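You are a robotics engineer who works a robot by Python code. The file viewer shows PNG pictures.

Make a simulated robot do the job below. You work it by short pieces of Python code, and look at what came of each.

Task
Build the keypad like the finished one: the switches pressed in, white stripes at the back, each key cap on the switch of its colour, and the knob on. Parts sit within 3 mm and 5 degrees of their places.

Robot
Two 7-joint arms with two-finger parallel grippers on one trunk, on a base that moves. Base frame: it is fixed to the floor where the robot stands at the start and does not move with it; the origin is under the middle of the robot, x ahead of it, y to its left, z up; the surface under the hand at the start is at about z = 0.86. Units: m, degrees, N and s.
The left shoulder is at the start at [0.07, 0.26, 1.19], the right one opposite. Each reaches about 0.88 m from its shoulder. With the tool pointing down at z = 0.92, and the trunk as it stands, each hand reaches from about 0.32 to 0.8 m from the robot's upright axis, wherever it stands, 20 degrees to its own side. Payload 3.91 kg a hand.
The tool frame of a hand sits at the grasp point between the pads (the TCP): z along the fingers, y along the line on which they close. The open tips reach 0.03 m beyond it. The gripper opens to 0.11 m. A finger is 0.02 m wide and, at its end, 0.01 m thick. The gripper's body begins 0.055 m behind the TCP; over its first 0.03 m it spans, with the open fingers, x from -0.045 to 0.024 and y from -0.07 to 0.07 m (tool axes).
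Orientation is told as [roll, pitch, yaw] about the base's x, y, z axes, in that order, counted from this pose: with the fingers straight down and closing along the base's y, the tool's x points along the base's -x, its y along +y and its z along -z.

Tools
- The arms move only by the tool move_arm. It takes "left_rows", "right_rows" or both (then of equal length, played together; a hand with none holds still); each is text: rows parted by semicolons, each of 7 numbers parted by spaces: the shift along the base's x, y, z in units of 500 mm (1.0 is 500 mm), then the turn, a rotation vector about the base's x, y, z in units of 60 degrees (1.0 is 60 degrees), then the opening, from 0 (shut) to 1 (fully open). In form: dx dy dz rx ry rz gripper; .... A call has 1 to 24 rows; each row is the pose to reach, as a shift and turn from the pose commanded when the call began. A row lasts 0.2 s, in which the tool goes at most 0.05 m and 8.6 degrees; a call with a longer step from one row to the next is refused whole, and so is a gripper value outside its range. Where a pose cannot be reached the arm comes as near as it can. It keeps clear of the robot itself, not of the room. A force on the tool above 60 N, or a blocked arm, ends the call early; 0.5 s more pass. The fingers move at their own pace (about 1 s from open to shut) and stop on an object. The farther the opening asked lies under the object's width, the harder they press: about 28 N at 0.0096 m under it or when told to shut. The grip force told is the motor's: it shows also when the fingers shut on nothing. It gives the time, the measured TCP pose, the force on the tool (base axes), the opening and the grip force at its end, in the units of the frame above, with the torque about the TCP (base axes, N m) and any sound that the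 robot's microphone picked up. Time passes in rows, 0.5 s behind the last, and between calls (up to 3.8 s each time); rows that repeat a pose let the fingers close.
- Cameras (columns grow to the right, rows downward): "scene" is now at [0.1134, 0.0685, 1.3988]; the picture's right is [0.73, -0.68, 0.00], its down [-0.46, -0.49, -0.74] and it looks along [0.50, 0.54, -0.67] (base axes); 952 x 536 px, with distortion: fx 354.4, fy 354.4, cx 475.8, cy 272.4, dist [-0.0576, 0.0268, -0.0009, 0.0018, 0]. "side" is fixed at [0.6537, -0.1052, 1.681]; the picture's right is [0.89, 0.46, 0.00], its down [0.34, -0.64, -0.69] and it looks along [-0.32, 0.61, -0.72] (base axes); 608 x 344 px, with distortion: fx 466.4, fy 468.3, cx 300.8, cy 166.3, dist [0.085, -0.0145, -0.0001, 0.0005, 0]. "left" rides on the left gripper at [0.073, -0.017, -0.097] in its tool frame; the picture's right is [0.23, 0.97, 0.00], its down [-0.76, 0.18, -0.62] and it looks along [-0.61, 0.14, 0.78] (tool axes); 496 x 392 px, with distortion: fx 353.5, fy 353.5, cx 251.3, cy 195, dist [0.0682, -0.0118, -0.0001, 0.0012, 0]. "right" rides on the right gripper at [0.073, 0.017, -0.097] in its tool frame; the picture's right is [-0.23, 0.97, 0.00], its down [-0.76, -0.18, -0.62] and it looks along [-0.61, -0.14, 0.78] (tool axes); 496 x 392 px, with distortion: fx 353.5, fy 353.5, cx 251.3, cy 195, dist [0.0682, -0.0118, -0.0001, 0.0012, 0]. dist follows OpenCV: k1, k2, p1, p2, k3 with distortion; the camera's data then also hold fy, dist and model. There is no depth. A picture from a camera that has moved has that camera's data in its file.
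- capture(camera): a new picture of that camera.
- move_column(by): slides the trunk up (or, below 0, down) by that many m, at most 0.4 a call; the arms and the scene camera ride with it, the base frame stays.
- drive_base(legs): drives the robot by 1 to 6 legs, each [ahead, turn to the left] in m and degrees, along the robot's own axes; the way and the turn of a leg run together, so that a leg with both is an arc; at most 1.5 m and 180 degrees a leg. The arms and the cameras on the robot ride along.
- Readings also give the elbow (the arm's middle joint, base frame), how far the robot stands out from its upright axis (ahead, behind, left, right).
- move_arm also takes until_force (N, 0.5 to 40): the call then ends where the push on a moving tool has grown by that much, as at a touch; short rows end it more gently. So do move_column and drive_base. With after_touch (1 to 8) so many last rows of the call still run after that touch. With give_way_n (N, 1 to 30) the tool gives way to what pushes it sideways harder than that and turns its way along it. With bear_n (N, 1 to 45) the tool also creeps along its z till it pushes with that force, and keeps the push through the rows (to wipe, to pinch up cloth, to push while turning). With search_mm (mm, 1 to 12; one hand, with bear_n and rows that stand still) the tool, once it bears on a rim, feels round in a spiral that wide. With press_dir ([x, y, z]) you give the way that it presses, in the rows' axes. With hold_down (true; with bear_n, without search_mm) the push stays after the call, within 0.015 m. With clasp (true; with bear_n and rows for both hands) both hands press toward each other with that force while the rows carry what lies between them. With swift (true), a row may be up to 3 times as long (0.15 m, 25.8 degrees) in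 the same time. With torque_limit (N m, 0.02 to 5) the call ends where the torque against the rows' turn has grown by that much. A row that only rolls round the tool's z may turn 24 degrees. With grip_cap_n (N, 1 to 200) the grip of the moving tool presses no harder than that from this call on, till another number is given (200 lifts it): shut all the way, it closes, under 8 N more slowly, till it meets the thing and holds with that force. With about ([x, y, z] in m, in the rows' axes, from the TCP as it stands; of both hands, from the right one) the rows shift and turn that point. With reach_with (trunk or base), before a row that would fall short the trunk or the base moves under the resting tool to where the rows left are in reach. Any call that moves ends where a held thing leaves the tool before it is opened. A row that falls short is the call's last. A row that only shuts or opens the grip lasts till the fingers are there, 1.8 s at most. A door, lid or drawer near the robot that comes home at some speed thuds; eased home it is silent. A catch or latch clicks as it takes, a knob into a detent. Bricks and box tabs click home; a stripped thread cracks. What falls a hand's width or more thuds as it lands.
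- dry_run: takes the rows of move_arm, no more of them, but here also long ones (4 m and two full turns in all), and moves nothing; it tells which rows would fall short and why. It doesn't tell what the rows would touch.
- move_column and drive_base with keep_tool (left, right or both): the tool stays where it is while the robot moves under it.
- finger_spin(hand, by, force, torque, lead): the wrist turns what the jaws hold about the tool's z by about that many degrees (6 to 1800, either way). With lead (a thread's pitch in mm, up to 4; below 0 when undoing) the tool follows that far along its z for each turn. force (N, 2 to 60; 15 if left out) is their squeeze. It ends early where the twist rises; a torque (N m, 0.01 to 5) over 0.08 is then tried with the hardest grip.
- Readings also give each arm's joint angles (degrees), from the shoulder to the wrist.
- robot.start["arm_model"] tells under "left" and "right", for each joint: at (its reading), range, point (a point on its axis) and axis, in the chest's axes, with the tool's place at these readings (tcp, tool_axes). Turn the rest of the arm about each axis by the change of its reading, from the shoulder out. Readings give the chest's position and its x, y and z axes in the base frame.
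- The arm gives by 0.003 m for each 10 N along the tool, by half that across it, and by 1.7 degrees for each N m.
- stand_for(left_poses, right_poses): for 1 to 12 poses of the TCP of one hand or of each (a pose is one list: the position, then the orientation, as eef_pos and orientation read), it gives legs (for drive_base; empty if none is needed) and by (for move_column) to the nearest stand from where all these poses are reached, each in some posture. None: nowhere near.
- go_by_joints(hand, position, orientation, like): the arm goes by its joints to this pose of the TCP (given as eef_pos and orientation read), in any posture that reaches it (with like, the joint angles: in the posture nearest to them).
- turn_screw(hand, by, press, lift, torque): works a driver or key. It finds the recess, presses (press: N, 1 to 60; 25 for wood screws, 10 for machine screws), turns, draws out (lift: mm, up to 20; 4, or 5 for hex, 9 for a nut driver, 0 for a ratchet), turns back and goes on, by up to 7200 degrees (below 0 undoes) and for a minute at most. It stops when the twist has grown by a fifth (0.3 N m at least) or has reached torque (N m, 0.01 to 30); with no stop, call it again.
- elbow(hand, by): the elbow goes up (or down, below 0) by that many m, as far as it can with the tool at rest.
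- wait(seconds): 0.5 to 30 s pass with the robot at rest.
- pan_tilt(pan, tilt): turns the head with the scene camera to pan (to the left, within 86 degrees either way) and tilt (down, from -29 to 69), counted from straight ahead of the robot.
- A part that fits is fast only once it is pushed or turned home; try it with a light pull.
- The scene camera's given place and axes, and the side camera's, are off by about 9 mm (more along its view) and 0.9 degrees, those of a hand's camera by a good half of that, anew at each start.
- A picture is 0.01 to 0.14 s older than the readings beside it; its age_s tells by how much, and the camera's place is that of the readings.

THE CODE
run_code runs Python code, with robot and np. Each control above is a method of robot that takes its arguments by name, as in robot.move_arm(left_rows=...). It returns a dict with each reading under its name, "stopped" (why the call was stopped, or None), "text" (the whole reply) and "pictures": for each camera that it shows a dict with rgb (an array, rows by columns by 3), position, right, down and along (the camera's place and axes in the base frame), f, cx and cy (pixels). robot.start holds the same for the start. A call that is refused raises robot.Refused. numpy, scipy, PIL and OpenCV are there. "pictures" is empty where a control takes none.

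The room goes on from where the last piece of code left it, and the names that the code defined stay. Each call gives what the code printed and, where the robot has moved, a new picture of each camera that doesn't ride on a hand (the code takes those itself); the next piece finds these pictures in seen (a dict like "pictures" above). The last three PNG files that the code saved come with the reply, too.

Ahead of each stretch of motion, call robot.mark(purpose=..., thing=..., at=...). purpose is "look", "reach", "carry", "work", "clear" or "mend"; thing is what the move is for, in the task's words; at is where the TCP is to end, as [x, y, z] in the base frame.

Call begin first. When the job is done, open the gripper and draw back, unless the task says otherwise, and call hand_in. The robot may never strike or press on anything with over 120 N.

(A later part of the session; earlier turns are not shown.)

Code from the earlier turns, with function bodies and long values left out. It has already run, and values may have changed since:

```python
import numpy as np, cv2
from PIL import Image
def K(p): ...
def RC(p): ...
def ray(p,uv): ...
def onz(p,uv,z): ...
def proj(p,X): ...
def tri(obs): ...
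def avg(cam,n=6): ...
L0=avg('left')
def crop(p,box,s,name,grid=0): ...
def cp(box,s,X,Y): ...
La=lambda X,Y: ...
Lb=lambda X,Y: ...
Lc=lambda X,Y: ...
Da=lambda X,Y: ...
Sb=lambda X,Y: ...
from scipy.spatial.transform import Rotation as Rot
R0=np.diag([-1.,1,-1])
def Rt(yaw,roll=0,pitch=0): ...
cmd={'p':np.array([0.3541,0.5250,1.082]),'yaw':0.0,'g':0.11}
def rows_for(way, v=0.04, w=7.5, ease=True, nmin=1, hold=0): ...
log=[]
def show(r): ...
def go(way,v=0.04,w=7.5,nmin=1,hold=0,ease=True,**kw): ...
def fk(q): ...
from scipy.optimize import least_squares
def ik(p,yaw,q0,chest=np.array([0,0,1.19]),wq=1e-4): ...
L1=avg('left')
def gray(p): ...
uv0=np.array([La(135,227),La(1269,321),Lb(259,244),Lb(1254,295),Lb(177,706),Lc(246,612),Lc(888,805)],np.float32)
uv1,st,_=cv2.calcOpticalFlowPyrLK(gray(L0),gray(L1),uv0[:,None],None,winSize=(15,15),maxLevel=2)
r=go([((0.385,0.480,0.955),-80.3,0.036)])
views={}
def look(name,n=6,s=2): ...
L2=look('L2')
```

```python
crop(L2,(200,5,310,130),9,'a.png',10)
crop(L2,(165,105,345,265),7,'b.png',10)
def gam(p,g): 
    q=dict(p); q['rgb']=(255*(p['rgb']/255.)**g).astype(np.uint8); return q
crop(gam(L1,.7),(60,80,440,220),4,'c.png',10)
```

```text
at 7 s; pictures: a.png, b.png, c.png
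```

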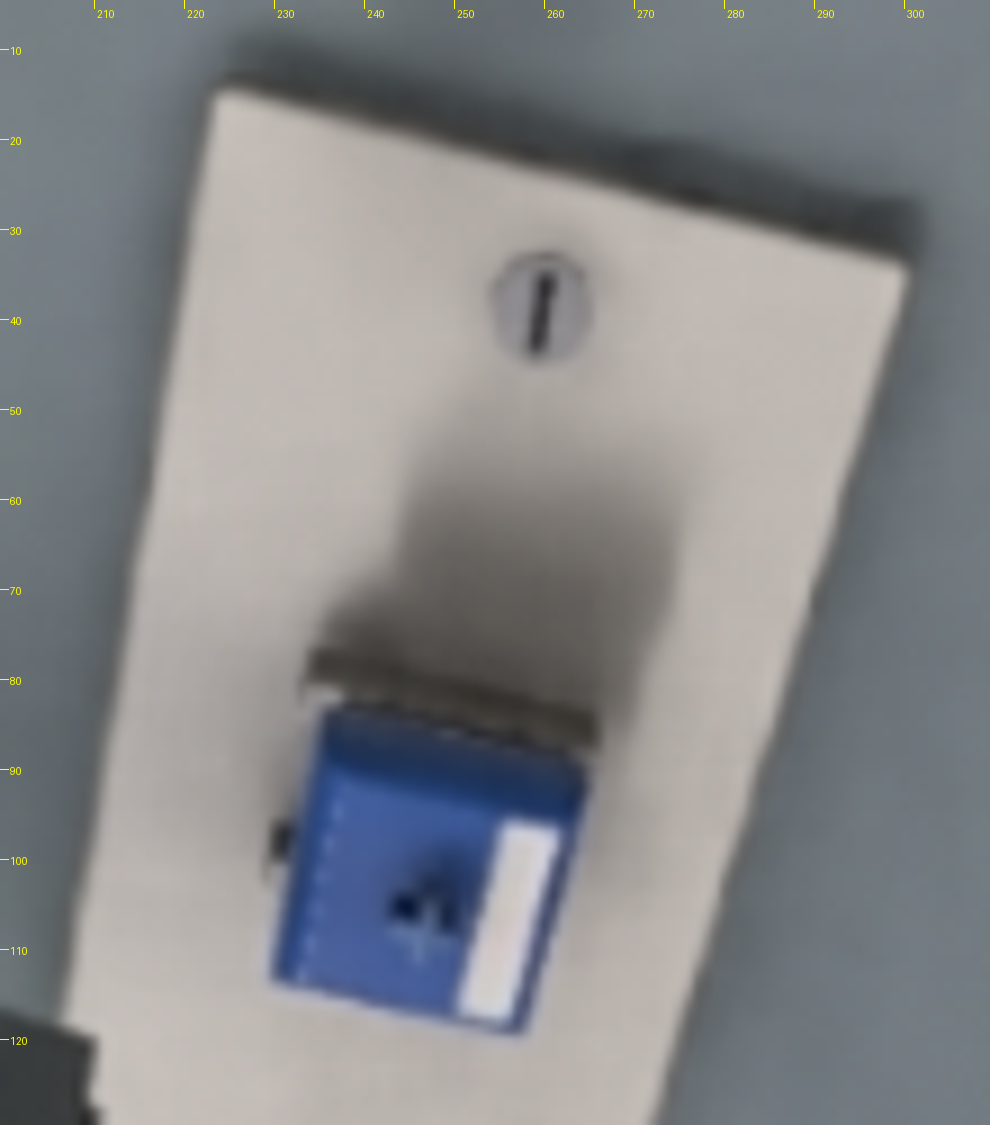

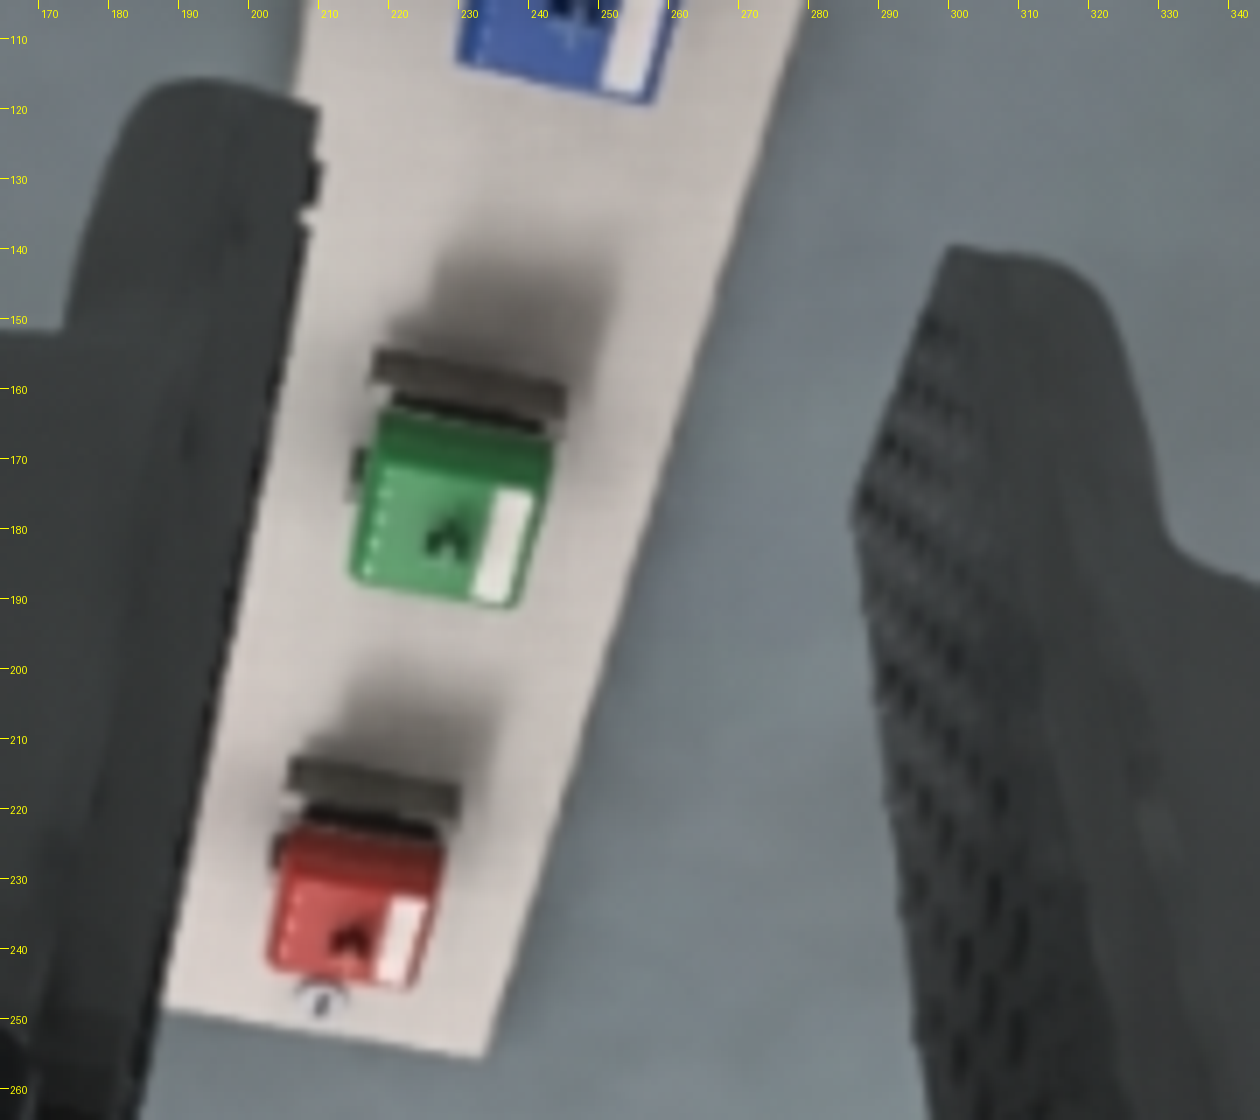

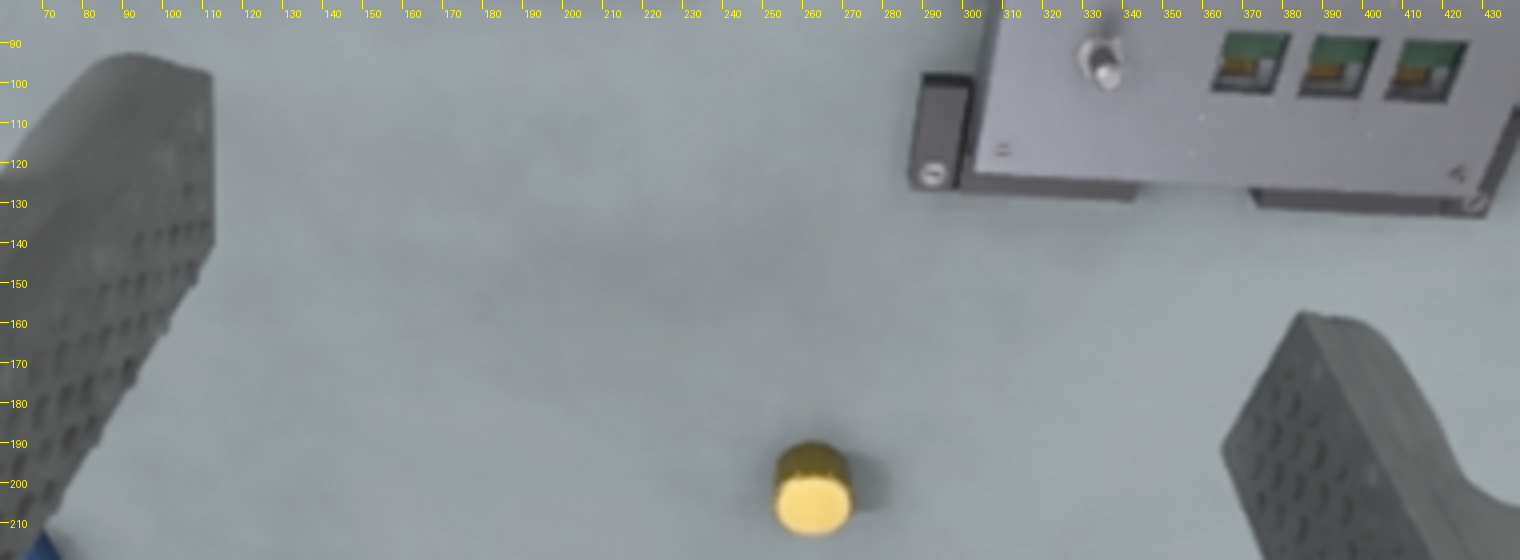

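```python
HEp=np.array([0.073,-0.017,-0.097])
al=np.array([-0.606,0.142,0.783]);al/=np.linalg.norm(al); rt=np.array([al[1],-al[0],0]);rt/=np.linalg.norm(rt); HER=np.array([rt,np.cross(al,rt),al]).T
print(HER.T)
KL=K(L0);DL=np.array(L0['dist'])
def pj(Xc): 
    Xc=np.atleast_2d(Xc); x=Xc[:,0]/Xc[:,2];y=Xc[:,1]/Xc[:,2];r2=x*x+y*y;k=1+DL[0]*r2+DL[1]*r2*r2
    return np.c_[KL[0,0]*(x*k+2*DL[2]*x*y+DL[3]*(r2+2*x*x))+KL[0,2],KL[1,1]*(y*k+DL[2]*(r2+2*y*y)+2*DL[3]*x*y)+KL[1,2]]
def toolpose(p):
    R=RC(p)@HER.T; return np.array(p['position'])-R@HEp,R
for p in [L0,L1,L2]:
    t,R=toolpose(p); print(t,Rot.from_matrix(R@R0.T).as_euler('xyz',degrees=True))
Fc=lambda X,Y:cp((60,80),4,X,Y); A2=lambda X,Y:cp((200,5),9,X,Y); B2=lambda X,Y:cp((165,105),7,X,Y)
fing=[((1,-1,.11),Fc(212,74)),((-1,-1,.11),Fc(215,243)),((1,1,.11),Fc(1300,312)),((-1,1,.11),Fc(1221,450)),
      ((1,-1,.0355),B2(319,107)),((1,1,.0355),B2(947,244)),((-1,1,.0355),B2(851,505))]
for (sx,sy,w),uv in fing:
    n=cv2.undistortPoints(np.array([[uv]],float),KL,DL)[0,0]; d=HER@np.r_[n,1]; print(sx,sy,w,HEp+d*(0.03-HEp[2])/d[2])
obs={ # name: {view:uv}
's_nl':{0:La(1320,173),2:A2(217,87)}, 's_fl':{0:La(1311,459),2:A2(909,267)},
's_nr':{0:La(35,62),2:B2(161,1006)}, 's_fr':{0:La(134,366),2:B2(487,1059)},
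'scrB':{0:La(1269,321),2:A2(542,309)},'scrR':{0:La(135,227),2:B2(321,1001)},
'stB':{0:La(1058,381),2:A2(508,921)},'stG':{0:La(689,354),2:B2(502,546)},'stR':{0:La(308,321),2:B2(401,941)},
}
for k,o in obs.items():
    u1,_,_=cv2.calcOpticalFlowPyrLK(gray(L0),gray(L1),np.array([[o[0]]],np.float32),None,winSize=(13,13),maxLevel=2); o[1]=tuple(u1[0,0])
    print(k,*tri([(L0,o[0]),(L1,o[1]),(L2,o[2])]))
```

```text
[[ 0.2281  0.9736  0.    ]
 [-0.7622  0.1786 -0.6223]
 [-0.6059  0.142   0.7828]]
[0.3551 0.5244 1.0818] [-0.0296 -0.1084  0.1092]
[0.352  0.5243 1.0814] [ 0.1442  0.1168 -0.1376]
[0.385  0.4802 0.9543] [ -0.0698   0.0591 -80.4237]
1 -1 0.11 [ 0.0078 -0.0549  0.03  ]
-1 -1 0.11 [-0.0105 -0.0549  0.03  ]
1 1 0.11 [0.007  0.0558 0.03  ]
-1 1 0.11 [-0.0119  0.0556  0.03  ]
1 -1 0.0355 [ 0.0076 -0.0183  0.03  ]
1 1 0.0355 [0.0074 0.0186 0.03  ]
-1 1 0.0355 [-0.0117  0.0186  0.03  ]
s_nl [0.3578 0.5105 0.8692] [array([-0.6, -0.7]), array([-0.8,  1.7]), array([-1.2, -3.2])]
s_fl [0.3941 0.5168 0.8729] [array([-0.4, -0.6]), array([-0.2,  1.3]), array([-0.8, -1.7])]
s_nr [0.3807 0.3378 0.8559] [array([ -8.2, -15.1]), array([10.6, 29.6]), array([-10.9,  -4.2])]
s_fr [0.424  0.3524 0.8652] [array([-0.8, -1.2]), array([0.7, 1.3]), array([-0.1, -0.1])]
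scrB [0.3775 0.5073 0.871 ] [array([-0.6, -0.6]), array([-0.2,  1.4]), array([-0.9, -1.9])]
scrR [0.4034 0.3567 0.8676] [array([-0.6, -1.3]), array([0.5, 1.5]), array([-0.2, -0.2])]
stB [0.3867 0.4813 0.8865] [array([-0.4, -0.8]), array([-0. ,  1.4]), array([-0.6, -0.9])]
stG [0.3951 0.4331 0.8853] [array([-0.4, -1.2]), array([0.3, 1.4]), array([-0.2, -0.2])]
stR [0.4038 0.3842 0.8836] [array([-0.6, -1.4]), array([0.6, 1.4]), array([-0.1, -0.1])]
at 7 s; pictures: none, as the robot has not moved
```

```python
obs['s_nr'].pop(1)
V={0:L0,1:L1,2:L2}
def prior_pose(p):
    t,R=toolpose(p)
    return t,R
def he(x): return HEp+x[:3]*1e-3, HER@Rot.from_rotvec(np.radians(x[3:6])).as_matrix()
def BA(V,obs,fing,extra=None,verbose=True):
    vk=list(V);pk=list(obs)
    X0=np.array([tri([(V[v],uv) for v,uv in obs[k].items()])[0] if len(obs[k])>1 else onz(V[list(obs[k])[0]],list(obs[k].values())[0],.88) for k in pk])
    pri={v:prior_pose(V[v]) for v in vk}
    def unpack(x):
        hp,hR=he(x); ps={}
        for i,v in enumerate(vk):
            d=x[9+6*i:15+6*i]; ps[v]=(pri[v][0]+d[:3]*1e-3,Rot.from_rotvec(np.radians(d[3:])).as_matrix()@pri[v][1])
        X=dict(zip(pk,X0+x[9+6*len(vk):].reshape(-1,3)*1e-3)); return hp,hR,ps,X
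    def f(x):
        hp,hR,ps,X=unpack(x); res=[x[:3]/3.,x[3:6]/.35,[x[6]/.5,x[7]/1.,x[8]/.5]]
        for i,v in enumerate(vk):
            d=x[9+6*i:15+6*i]; res+=[d[:3]/.7,d[3:]/.12]
        for (sx,sy,w),uv in fing:
            Pt=np.array([sx*(.01+x[7]*1e-3),sy*(w/2+x[6]*1e-3),.03+x[8]*1e-3]); res.append((pj((Pt-hp)@hR)[0]-uv)/.6)
        for k in pk:
            for v,uv in obs[k].items():
                t,R=ps[v]; res.append((pj(((X[k]-t)@R-hp)@hR)[0]-uv)/.4)
        if extra: res.append(extra(X))
        return np.concatenate(res)
    s=least_squares(f,np.zeros(9+6*len(vk)+3*len(pk)),loss='soft_l1',f_scale=2)
    C=np.linalg.inv(s.jac.T@s.jac); sd=np.sqrt(np.diag(C))
    hp,hR,ps,X=unpack(s.x)
    if verbose:
        print('cost',s.cost,'n',len(s.fun),'he',s.x[:9].round(2),'sd',sd[:9].round(2))
        for i,v in enumerate(vk): print(v,ps[v][0],Rot.from_matrix(ps[v][1]@R0.T).as_euler('xyz',degrees=True).round(2),s.x[9+6*i:15+6*i].round(2))
        for i,k in enumerate(pk): print(k,X[k],sd[9+6*len(vk)+3*i:][:3].round(1))
    return hp,hR,ps,X,s
def ex1(X):
    z=[X[k][2] for k in ['s_nl','s_fl','s_nr','s_fr']]
    return np.r_[np.diff(z)/1e-4,(X['scrB'][2]-X['scrR'][2])/1e-4,(X['stB'][2]-X['stG'][2])/1e-4,(X['stB'][2]-X['stR'][2])/1e-4]
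hp,hR,ps,X,s=BA(V,obs,fing,ex1)
```

```text
cost 12.571297576047249 n 99 he [ 2.34  0.25 -1.28  0.16 -0.14 -0.47  0.73 -0.53  0.03] sd [0.65 0.6  0.81 0.23 0.21 0.12 0.21 0.12 0.49]
0 [0.3545 0.5242 1.0818] [-0.06 -0.05  0.09] [-0.6  -0.17  0.02 -0.03  0.05 -0.02]
1 [0.3526 0.5244 1.0814] [ 0.16  0.07 -0.06] [ 0.59  0.13 -0.03  0.01 -0.05  0.08]
2 [0.385  0.4803 0.9543] [ -0.07   0.06 -80.48] [ 0.01  0.04  0.01  0.   -0.   -0.06]
s_nl [0.3577 0.5091 0.8575] [0.7 0.7 2.8]
s_fl [0.397  0.5159 0.8575] [0.8 0.7 2.8]
s_nr [0.3885 0.3394 0.8575] [0.9 2.1 2.8]
s_fr [0.4266 0.3461 0.8575] [1.  2.  2.8]
scrB [0.3783 0.5061 0.8598] [0.7 0.7 2.8]
scrR [0.4053 0.3503 0.8598] [0.9 1.9 2.8]
stB [0.388  0.479  0.8768] [0.7 0.8 2.3]
stG [0.3967 0.429  0.8768] [0.8 1.1 2.3]
stR [0.4054 0.3792 0.8768] [0.9 1.5 2.3]
at 7 s; pictures: none, as the robot has not moved
```

```python
def cal(p,pose=None):
    t,R=pose if pose is not None else toolpose(p)
    q=dict(p); Rc=R@hR; q.update(position=t+R@hp,right=Rc[:,0],down=Rc[:,1],along=Rc[:,2],tool=(t,R)); return q
TH=9.9
def ax(th=None):
    th=np.radians(TH if th is None else th); return np.array([np.cos(th),np.sin(th),0]),np.array([-np.sin(th),np.cos(th),0])
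def ortho(q,c,z,half=(.02,.02),res=5e-5,th=None,gamma=1.,grid=.005):
    # top view at height z; picture right = keypad's back (u), picture up = keypad's left (v)
    u,v=ax(th); a=np.arange(-half[0],half[0],res)+res/2;b=-(np.arange(-half[1],half[1],res)+res/2)
    A,B=np.meshgrid(a,b); Pw=np.array([c[0],c[1],z])+A[...,None]*u+B[...,None]*v
    uv=proj(q,Pw.reshape(-1,3)).reshape(*A.shape,2).astype(np.float32)
    im=cv2.remap(q['rgb'],uv[...,0],uv[...,1],cv2.INTER_CUBIC); im=(255*(im/255.)**gamma).astype(np.uint8)
    if grid:
        for i in range(-int(half[0]/grid),int(half[0]/grid)+1):
            for j in range(-int(half[1]/grid),int(half[1]/grid)+1):
                cv2.drawMarker(im,(int(round((i*grid+half[0])/res)),int(round((j*grid+half[1])/res))),(255,255,0) if (i or j) else (255,0,255),cv2.MARKER_CROSS,7,1)
    return im
C2=cal(L2,ps[2]);C0=cal(L0,ps[0])
u,v=ax(); cB=X['stB']-0.0045*u
ims=[np.hstack([ortho(C,X[k]-0.0045*u,.8768,half=(.012,.016),gamma=.8) for k in ['stB','stG','stR']]) for C in [C2,C0]]
Image.fromarray(np.vstack(ims)).save('a.png'); print(cB)
```

```text
[0.3836 0.4782 0.8768]
at 7 s; pictures: a.png
```

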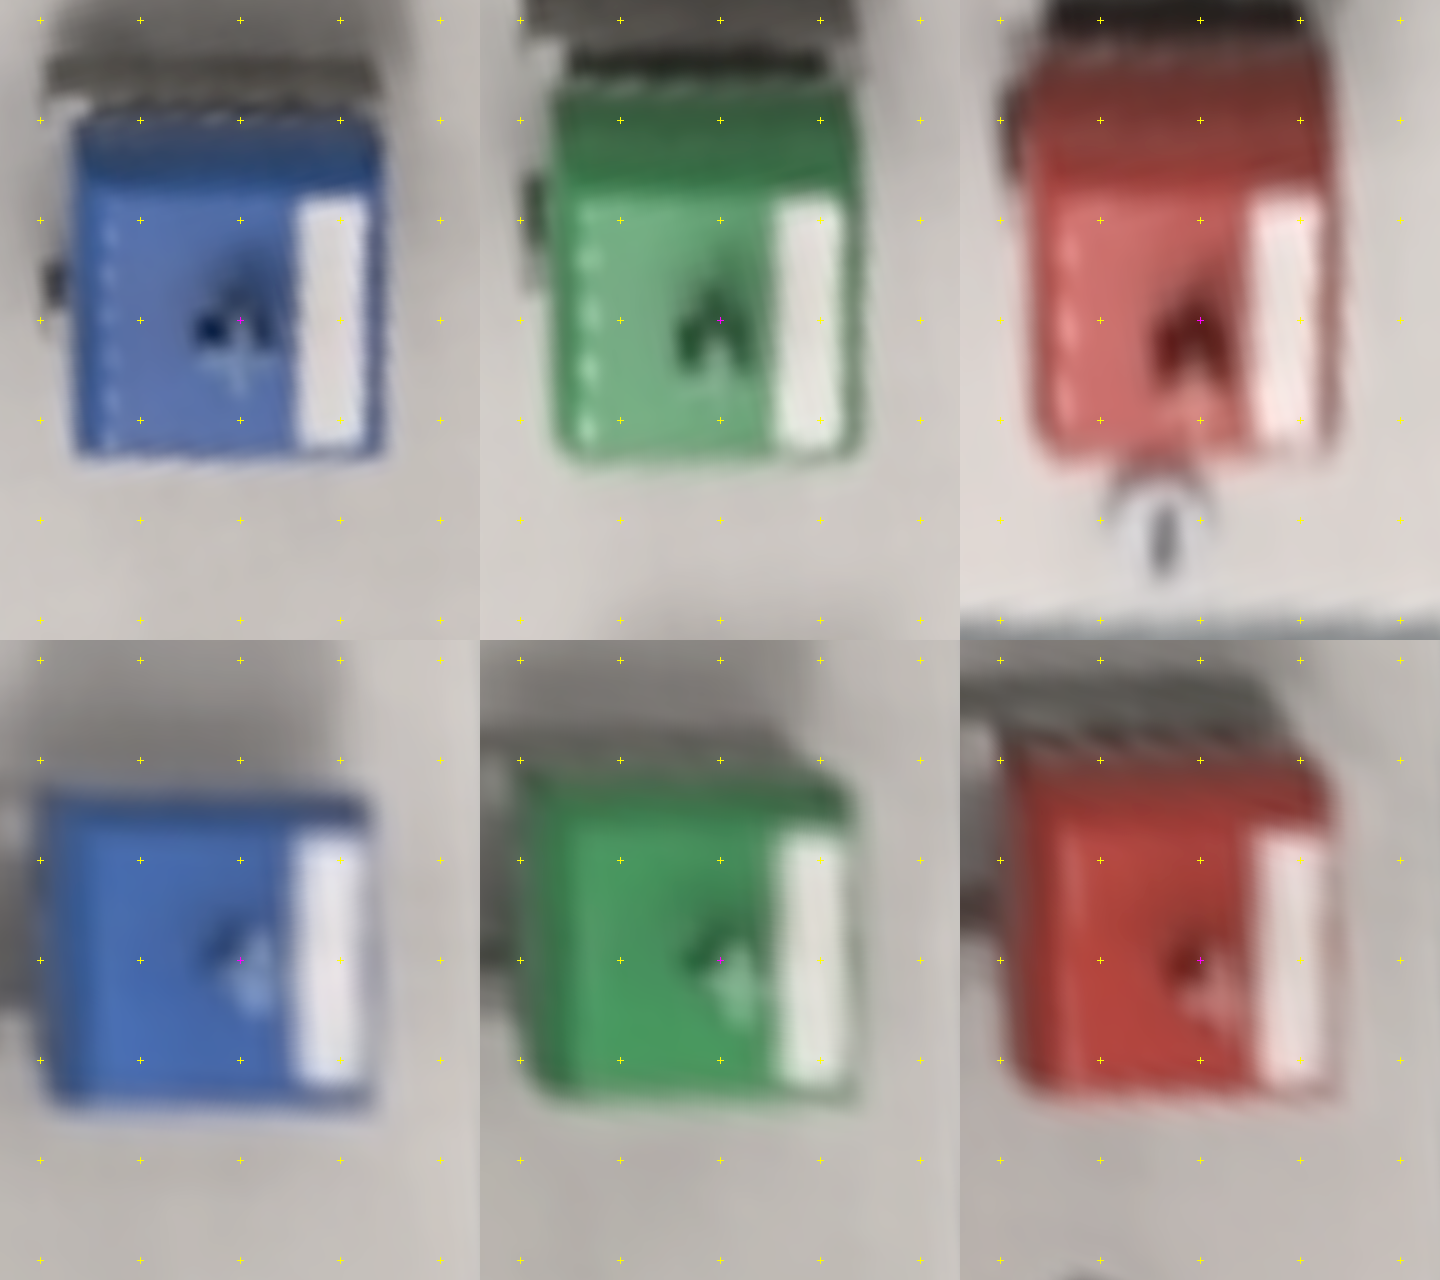

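```python
r=go([((0.3833,0.4780,0.920),-80.0,0.030)],v=0.02,nmin=3)
L3=look('L3')
crop(L3,(195,90,315,215),9,'b.png',10)
C3=cal(L3)
print(C3['tool'][0],Rot.from_matrix(C3['tool'][1]@R0.T).as_euler('xyz',degrees=True))
Image.fromarray(np.hstack([ortho(C3,X[k]-0.0048*u,.8768,half=(.012,.016),gamma=.8) for k in ['stB','stG','stR']])).save('c.png')
```

```text
t 7.9 stop None pos [0.383, 0.4788, 0.9205] ori [0.0, 0.1, -79.8] F [-0.1, -0.6, 0.9] T [-0.02, -0.03, 0.0] w 0.0297 gf 0.0 j [42.3, 117.5, -70.0, 129.7, -59.0, 0.9, 48.3]
L3 cam [0.353  0.5478 1.0164] [ 0.2441 -0.5736 -0.7819]
[0.3823 0.4787 0.9195] [ -0.1121  -0.1123 -79.9602]
at 8 s; pictures: scene, side, a.png, b.png, c.png
```

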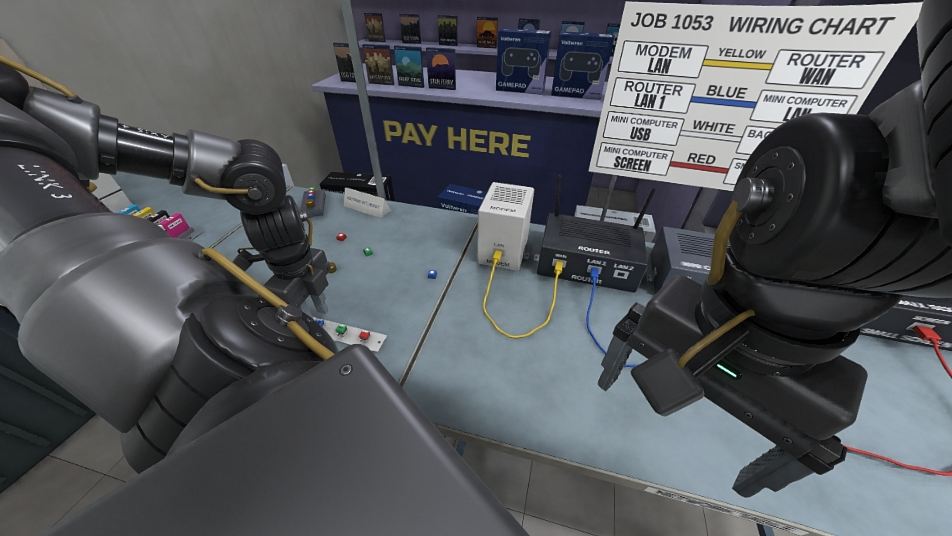

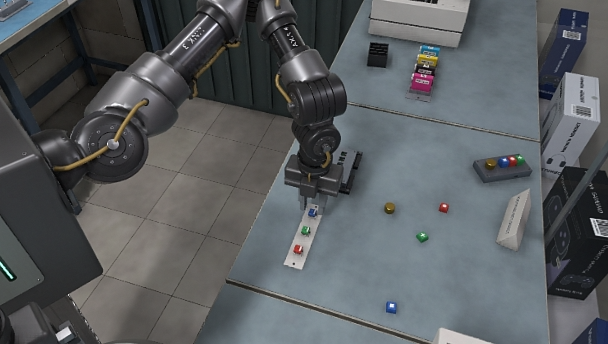

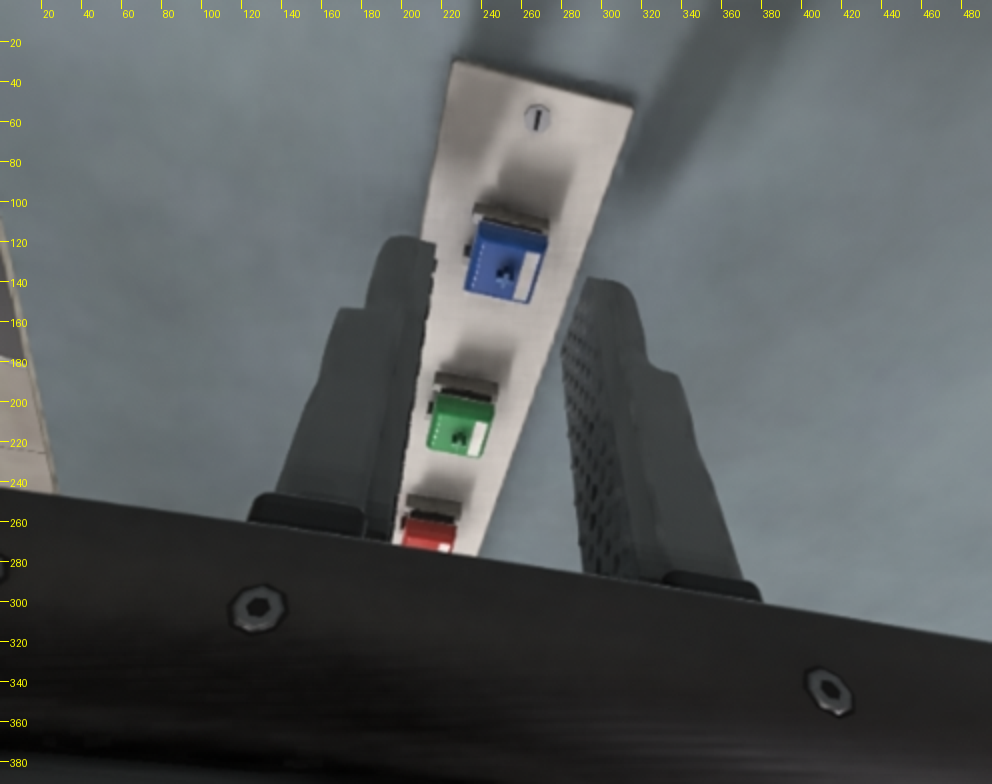

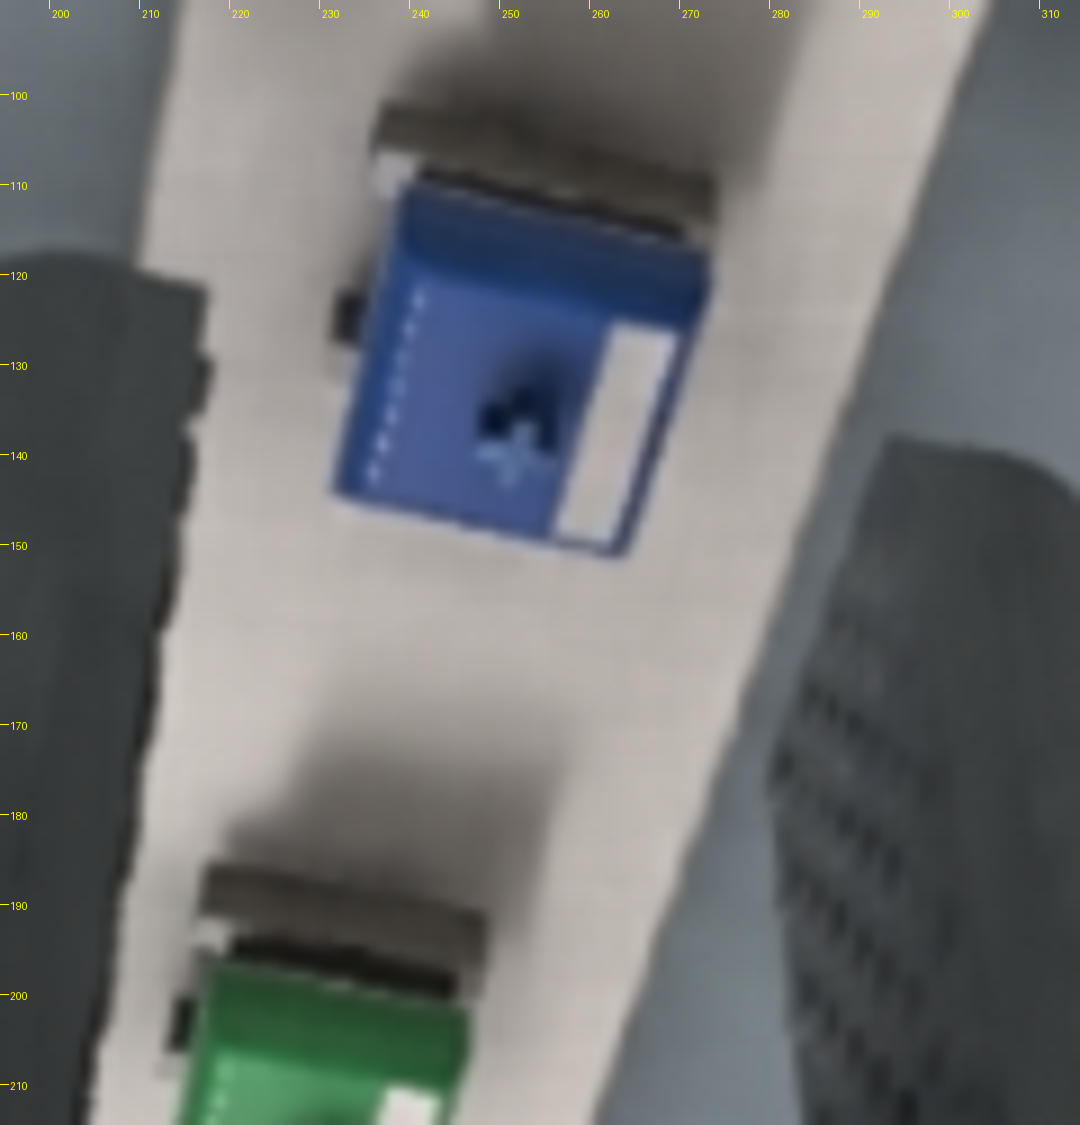

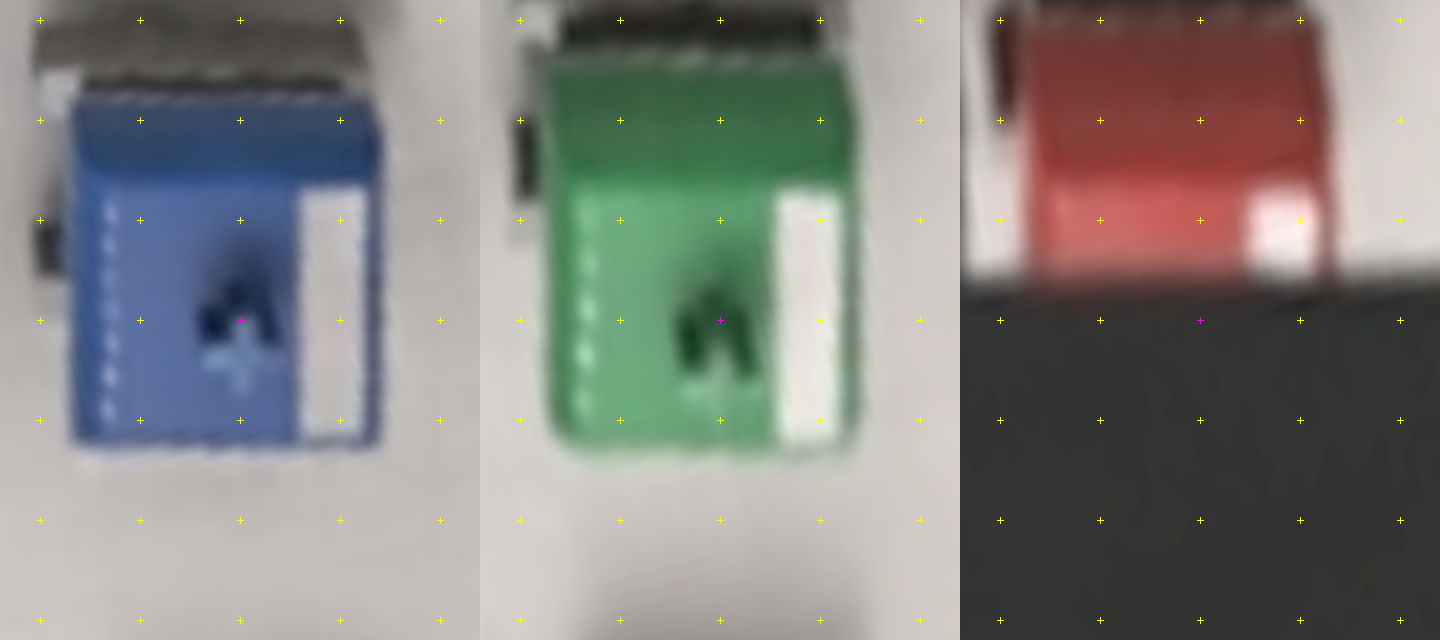

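```python
def rows_raw(lst):
    return ';'.join('%.5f %.5f %.5f 0 0 %.5f %.4f'%(*((np.array(p)-cmd['p'])/0.5),(y-cmd['yaw'])/60,np.clip(g/0.11,0,1)) for p,y,g in lst)
def run(lst,**kw):
    r=robot.move_arm(left_rows=rows_raw(lst),**kw)
    p,y,g=lst[-1]; cmd.update(p=np.array(p,float),yaw=y,g=g); log.append((dict(cmd),r)); show(r)
    t=r['text']; 
    for l in t.split('\n'):
        if not any(l.startswith(k) for k in ['clock','left_eef','left_ori','left_ft_force:','left_wrist','left_grip','left_joint','left_elbow','right_','trunk','robot x','stands','chest','head']): print('   >',l)
    return r
pg=np.array([0.3838,0.4777,0.902])
r=run([(pg+[0,0,.007],-80,.027),(pg+[0,0,.001],-80,.024),(pg,-80,.022),(pg,-80,.022),(pg,-80,0)])
L4=look('L4')
crop(gam(L4,.8),(195,100,315,215),9,'b.png',10)
C4=cal(L4)
print(C4['tool'][0],Rot.from_matrix(C4['tool'][1]@R0.T).as_euler('xyz',degrees=True))
```

```text
t 9.8 stop None pos [0.3821, 0.4774, 0.9009] ori [0.0, 0.0, -79.8] F [-0.5, -0.6, 0.1] T [0.0, 0.01, -0.01] w 0.0146 gf 28.2 j [42.1, 115.7, -73.3, 128.9, -56.6, -1.8, 47.7]
   > left_mean force: [0.11, 0.02, 0.04]
   > left joints allow a turn about the tool's z of: [220.0, -120.0]
L4 cam [0.3527 0.5462 0.9972] [ 0.2462 -0.573  -0.7818]
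[0.3823 0.4771 0.9003] [ -0.0127  -0.1065 -79.8867]
at 10 s; pictures: scene, side, a.png, b.png
```

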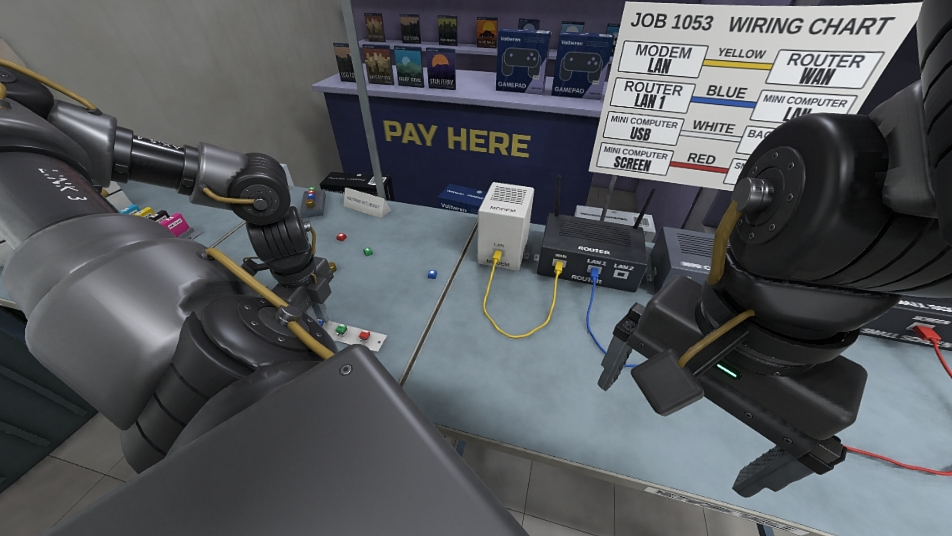

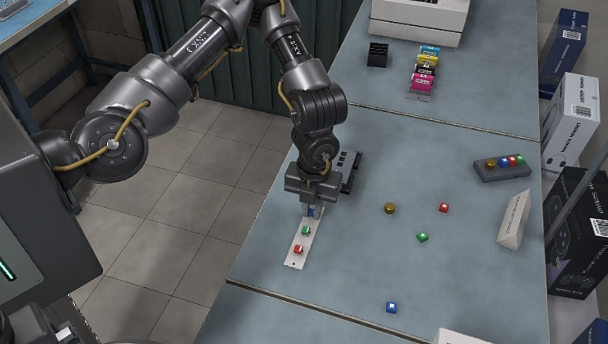

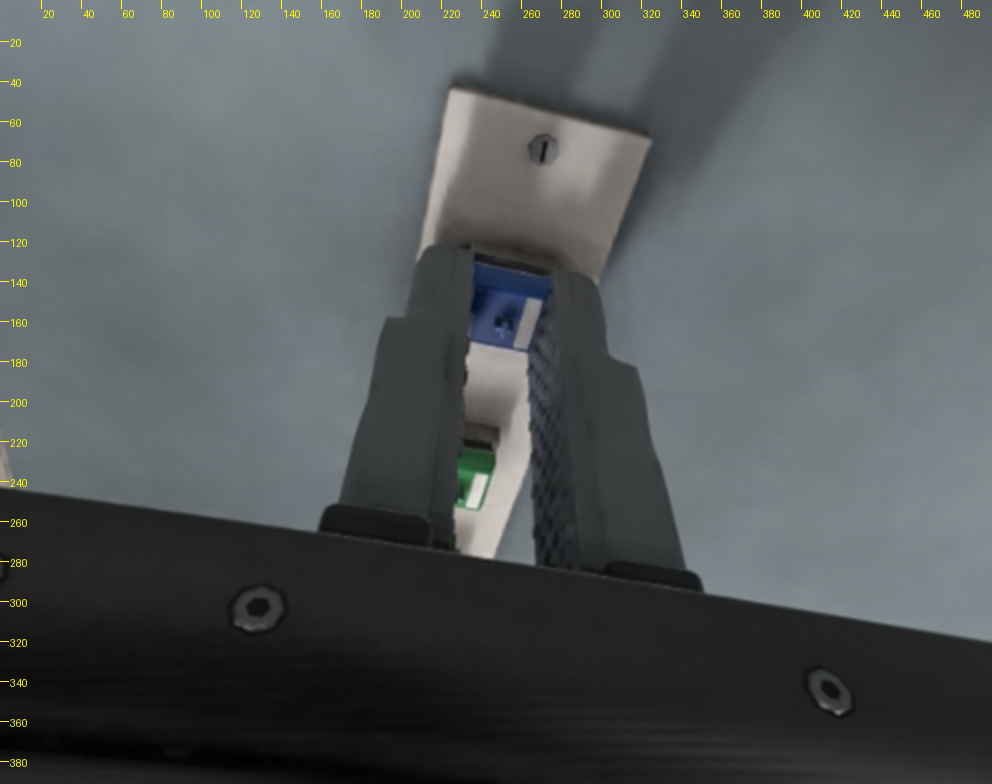

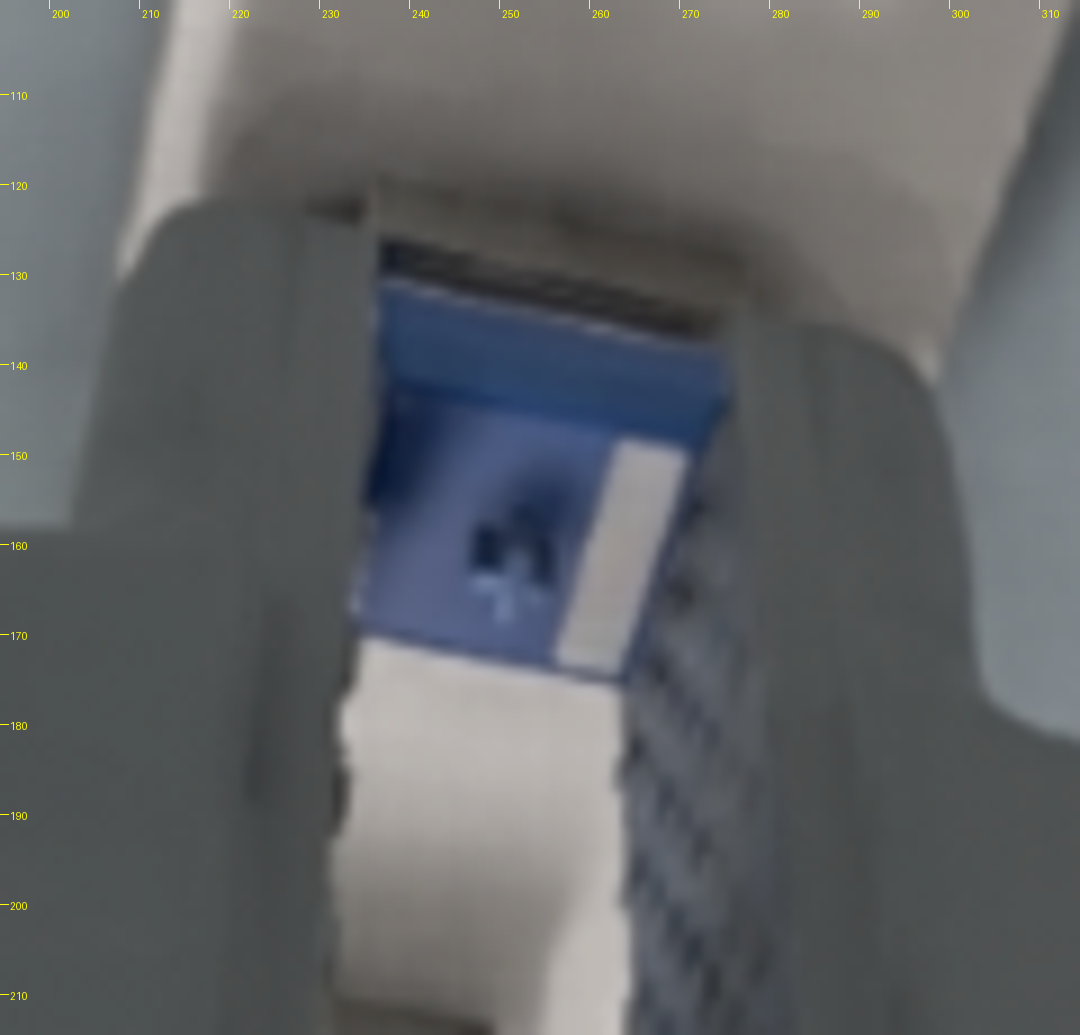

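```python
crop(L3,(215,20,330,80),9,'a.png',10)
crop(L4,(215,35,335,95),9,'b.png',10)
crop(L4,(215,215,275,275),12,'c.png',10)
```

```text
at 10 s; pictures: a.png, b.png, c.png
```

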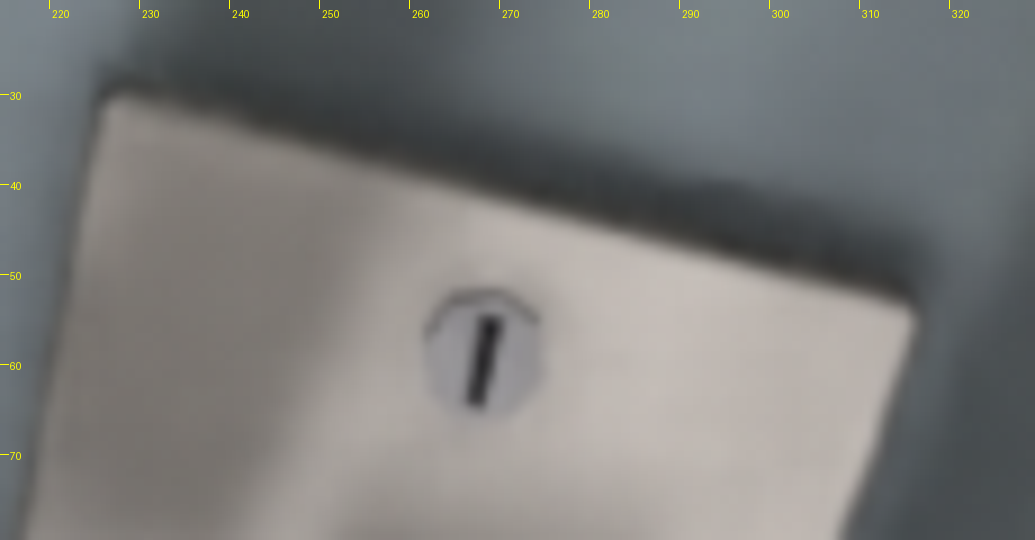

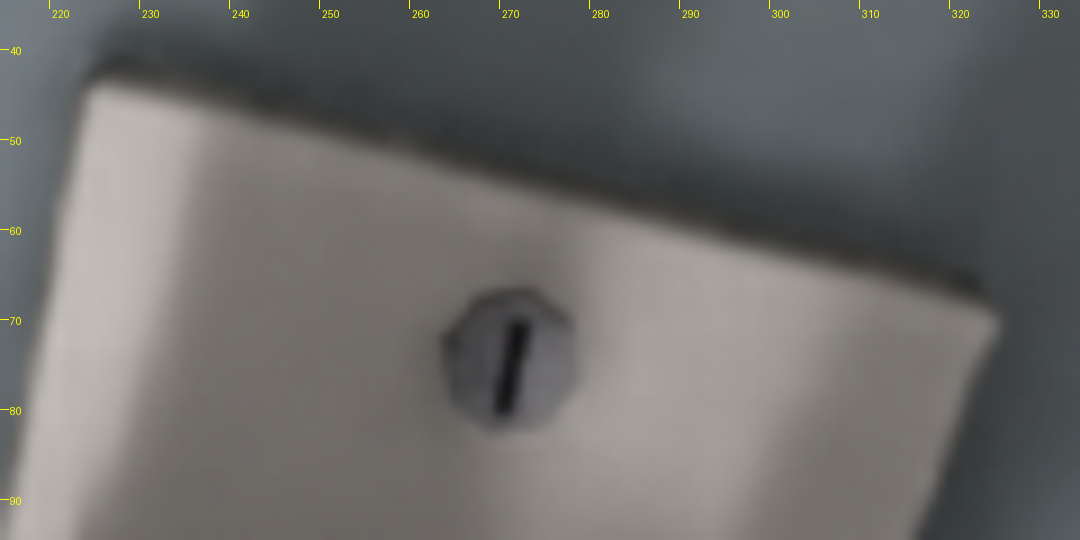

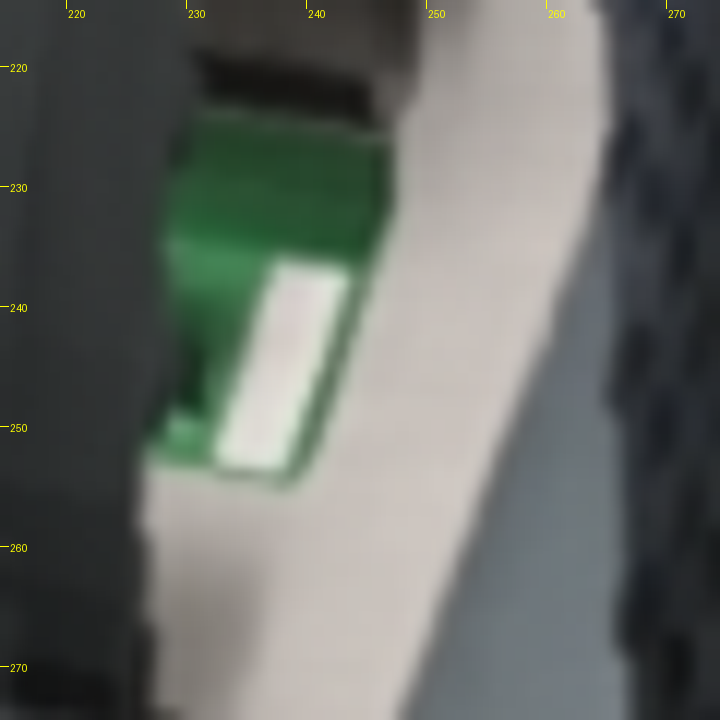

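```python
from scipy.ndimage import map_coordinates, gaussian_filter
def edgefit(img,a,b,sign=0,rng_=2.5,trim=.2,n=None):
    a=np.array(a,float);b=np.array(b,float);d=b-a;Ln=np.linalg.norm(d);d/=Ln;nr=np.array([-d[1],d[0]])
    n=n or max(5,int(Ln)); ts=np.linspace(trim,1-trim,n); off=np.arange(-rng_,rng_+.01,.1); pts=[]
    for t in ts:
        c=a+(b-a)*t; Q=c+off[:,None]*nr
        if img.ndim==3: g=np.sqrt(sum(np.gradient(map_coordinates(img[...,k],[Q[:,1],Q[:,0]],order=3))**2 for k in range(3)))
        else:
            g=np.gradient(map_coordinates(img,[Q[:,1],Q[:,0]],order=3)); g=abs(g) if sign==0 else g*sign
        i=np.argmax(g); w=np.clip(g-.5*g[i],0,None); w[abs(off-off[i])>1.3]=0
        if w.sum()>0: pts.append(c+nr*(w@off)/w.sum())
    return np.array(pts)
def linefit(P_):
    c=P_.mean(0); d=np.linalg.svd(P_-c)[2][0]; e=(P_-c)@[-d[1],d[0]]; k=abs(e)<max(.3,2*e.std()); P_=P_[k]
    c=P_.mean(0); d=np.linalg.svd(P_-c)[2][0]; return np.cross(np.r_[c,1],np.r_[c+d,1])
def isect(l1,l2): x=np.cross(l1,l2); return x[:2]/x[2]
def blobc(p,uv,r=12,ch=None):
    # centroid of the white stripe near uv
    im=p['rgb'].astype(float); m=im.min(2); big=cv2.resize(m,None,fx=4,fy=4,interpolation=cv2.INTER_CUBIC)
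    return m
def stripe(p,quad):
    m=p['rgb'].astype(float).min(2); q=np.array(quad,float); c=q.mean(0)
    L=[]
    for i in range(4):
        a,b=q[i],q[(i+1)%4]; d=b-a; nr=np.array([-d[1],d[0]]); sg=1 if nr@(c-a)>0 else -1
        P_=edgefit(m,a,b,sg,1.5,.25)
        if np.linalg.norm(d)<12: cc=P_.mean(0); L.append(np.cross(np.r_[cc,1],np.r_[cc+d,1]))
        else: L.append(linefit(P_))
    q=np.array([isect(L[i-1],L[i]) for i in range(4)]); h=np.c_[q,np.ones(4)]
    return isect(np.cross(h[0],h[2]),np.cross(h[1],h[3])),q
def stripe_quad(C,c,th=None):
    u,v=ax(th); return proj(C,[c+a*.00165*u+b*.0062*v for a,b in [(-1,1),(1,1),(1,-1),(-1,-1)]])
A3=lambda X,Y:cp((215,20),9,X,Y); A4=lambda X,Y:cp((215,35),9,X,Y); B4=lambda X,Y:cp((195,100),9,X,Y);G4=lambda X,Y:cp((215,215),12,X,Y)
V[3]=L3;V[4]=L4
obs['s_nl'].update({3:A3(105,88),4:A4(89,78)});obs['s_fl'].update({3:A3(920,308),4:A4(1004,312)});obs['scrB'].update({3:A3(483,361),4:A4(512,368)})
for vv,C in [(2,C2),(3,C3)]:
    for k in ['stB','stG']+(['stR'] if vv==2 else []):
        c,q=stripe(V[vv],stripe_quad(C,X[k])); c,q=stripe(V[vv],q); print(vv,k,c,obs[k].get(vv)); obs[k][vv]=tuple(c)
c,q=stripe(L4,[G4(276,259),G4(353,267),G4(285,475),G4(210,466)]); obs['stG'][4]=tuple(c)
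cB4,qB4=stripe(L4,[B4(621,436),B4(693,452),B4(617,675),B4(551,661)]); print(cB4,qB4)
def prior_pose(p):
    t,R=toolpose(p)
    if 'eef' in p:
        t=(t+p['eef'])/2; R=Rot.from_matrix([R,Rt(p['ori'][2],p['ori'][0],p['ori'][1])]).mean().as_matrix()
    return t,R
fing+= [((1,-1,.0297),cp((195,90),9,208,289)),((1,1,.0297),cp((195,90),9,887,435)),((-1,1,.0297),cp((195,90),9,767,780))]
hp,hR,ps,X,s=BA(V,obs,fing,ex1)
for vv in [2,3,4]: print(vv,(ps[vv][0]-V[vv]['cmd']['p'])*1000,(X['stB']-ps[vv][0])@ps[vv][1]*1000)
C4=cal(L4,ps[4]); sB=onz(C4,cB4,X['stB'][2]); print('held stripe',(sB-X['stB'])*1000,(sB-ps[4][0])@ps[4][1]*1000)
print([(onz(C4,a,X['stB'][2])-ps[4][0])@ps[4][1]*1000 for a in qB4])
```

```text
2 stB [255.957  106.5908] (255.94444444444446, 106.83333333333333)
2 stG [236.2717 182.2918] (236.21428571428572, 182.5)
2 stR [221.4798 238.6426] (221.78571428571428, 238.92857142857142)
3 stB [262.7253 137.6458] None
3 stG [237.9258 219.4643] None
[263.2826 161.7874] [[263.3393 148.0893]
 [271.2431 149.8457]
 [263.2304 174.4015]
 [255.9091 172.8485]]
cost 18.656410452183913 n 135 he [ 2.65  0.03 -0.94  0.   -0.09 -0.47  0.72 -0.46  0.03] sd [0.51 0.53 0.71 0.18 0.19 0.12 0.15 0.11 0.49]
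0 [0.3545 0.5245 1.0819] [-0.03 -0.07  0.07] [-0.55  0.07  0.08 -0.    0.04 -0.04]
1 [0.3527 0.5246 1.0814] [ 0.18  0.05 -0.08] [ 0.65  0.36  0.01  0.04 -0.06  0.06]
2 [0.385  0.4805 0.9551] [ -0.1    0.1  -80.52] [-0.26 -0.23  0.22  0.01  0.02 -0.06]
3 [0.3828 0.4781 0.9198] [ -0.06   0.01 -79.85] [ 0.15 -0.63 -0.19  0.01  0.    0.03]
4 [0.3822 0.4777 0.9005] [ -0.01  -0.09 -79.82] [ 0.03  0.41 -0.12 -0.03  0.    0.02]
s_nl [0.3577 0.5097 0.8601] [0.4 0.5 1.7]
s_fl [0.3967 0.5165 0.8601] [0.6 0.5 1.7]
s_nr [0.3882 0.3415 0.8601] [0.7 1.5 1.7]
s_fr [0.426  0.348  0.8601] [0.8 1.4 1.7]
scrB [0.3782 0.5067 0.8624] [0.5 0.6 1.7]
scrR [0.4049 0.3522 0.8624] [0.7 1.4 1.7]
stB [0.3878 0.4798 0.8787] [0.5 0.6 1.4]
stG [0.3964 0.4301 0.8787] [0.5 0.9 1.4]
stR [0.405  0.3806 0.8787] [0.6 1.1 1.4]
2 [0.0289 0.528  0.0697] [-1.2943  2.7837 76.3226]
3 [-0.4931  0.1048 -0.1861] [ 0.7926  5.2922 41.0683]
4 [-1.5859 -0.0256 -1.5045] [ 1.1465  5.9155 21.7521]
held stripe [-0.6232 -0.5649  0.    ] [ 0.7005  5.2023 21.753 ]
[array([ 6.8544,  3.6053, 21.7442]), array([ 6.8174,  6.816 , 21.7435]), array([-5.2959,  6.7572, 21.7616]), array([-5.2568,  3.631 , 21.7622])]
at 10 s; pictures: none, as the robot has not moved
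```

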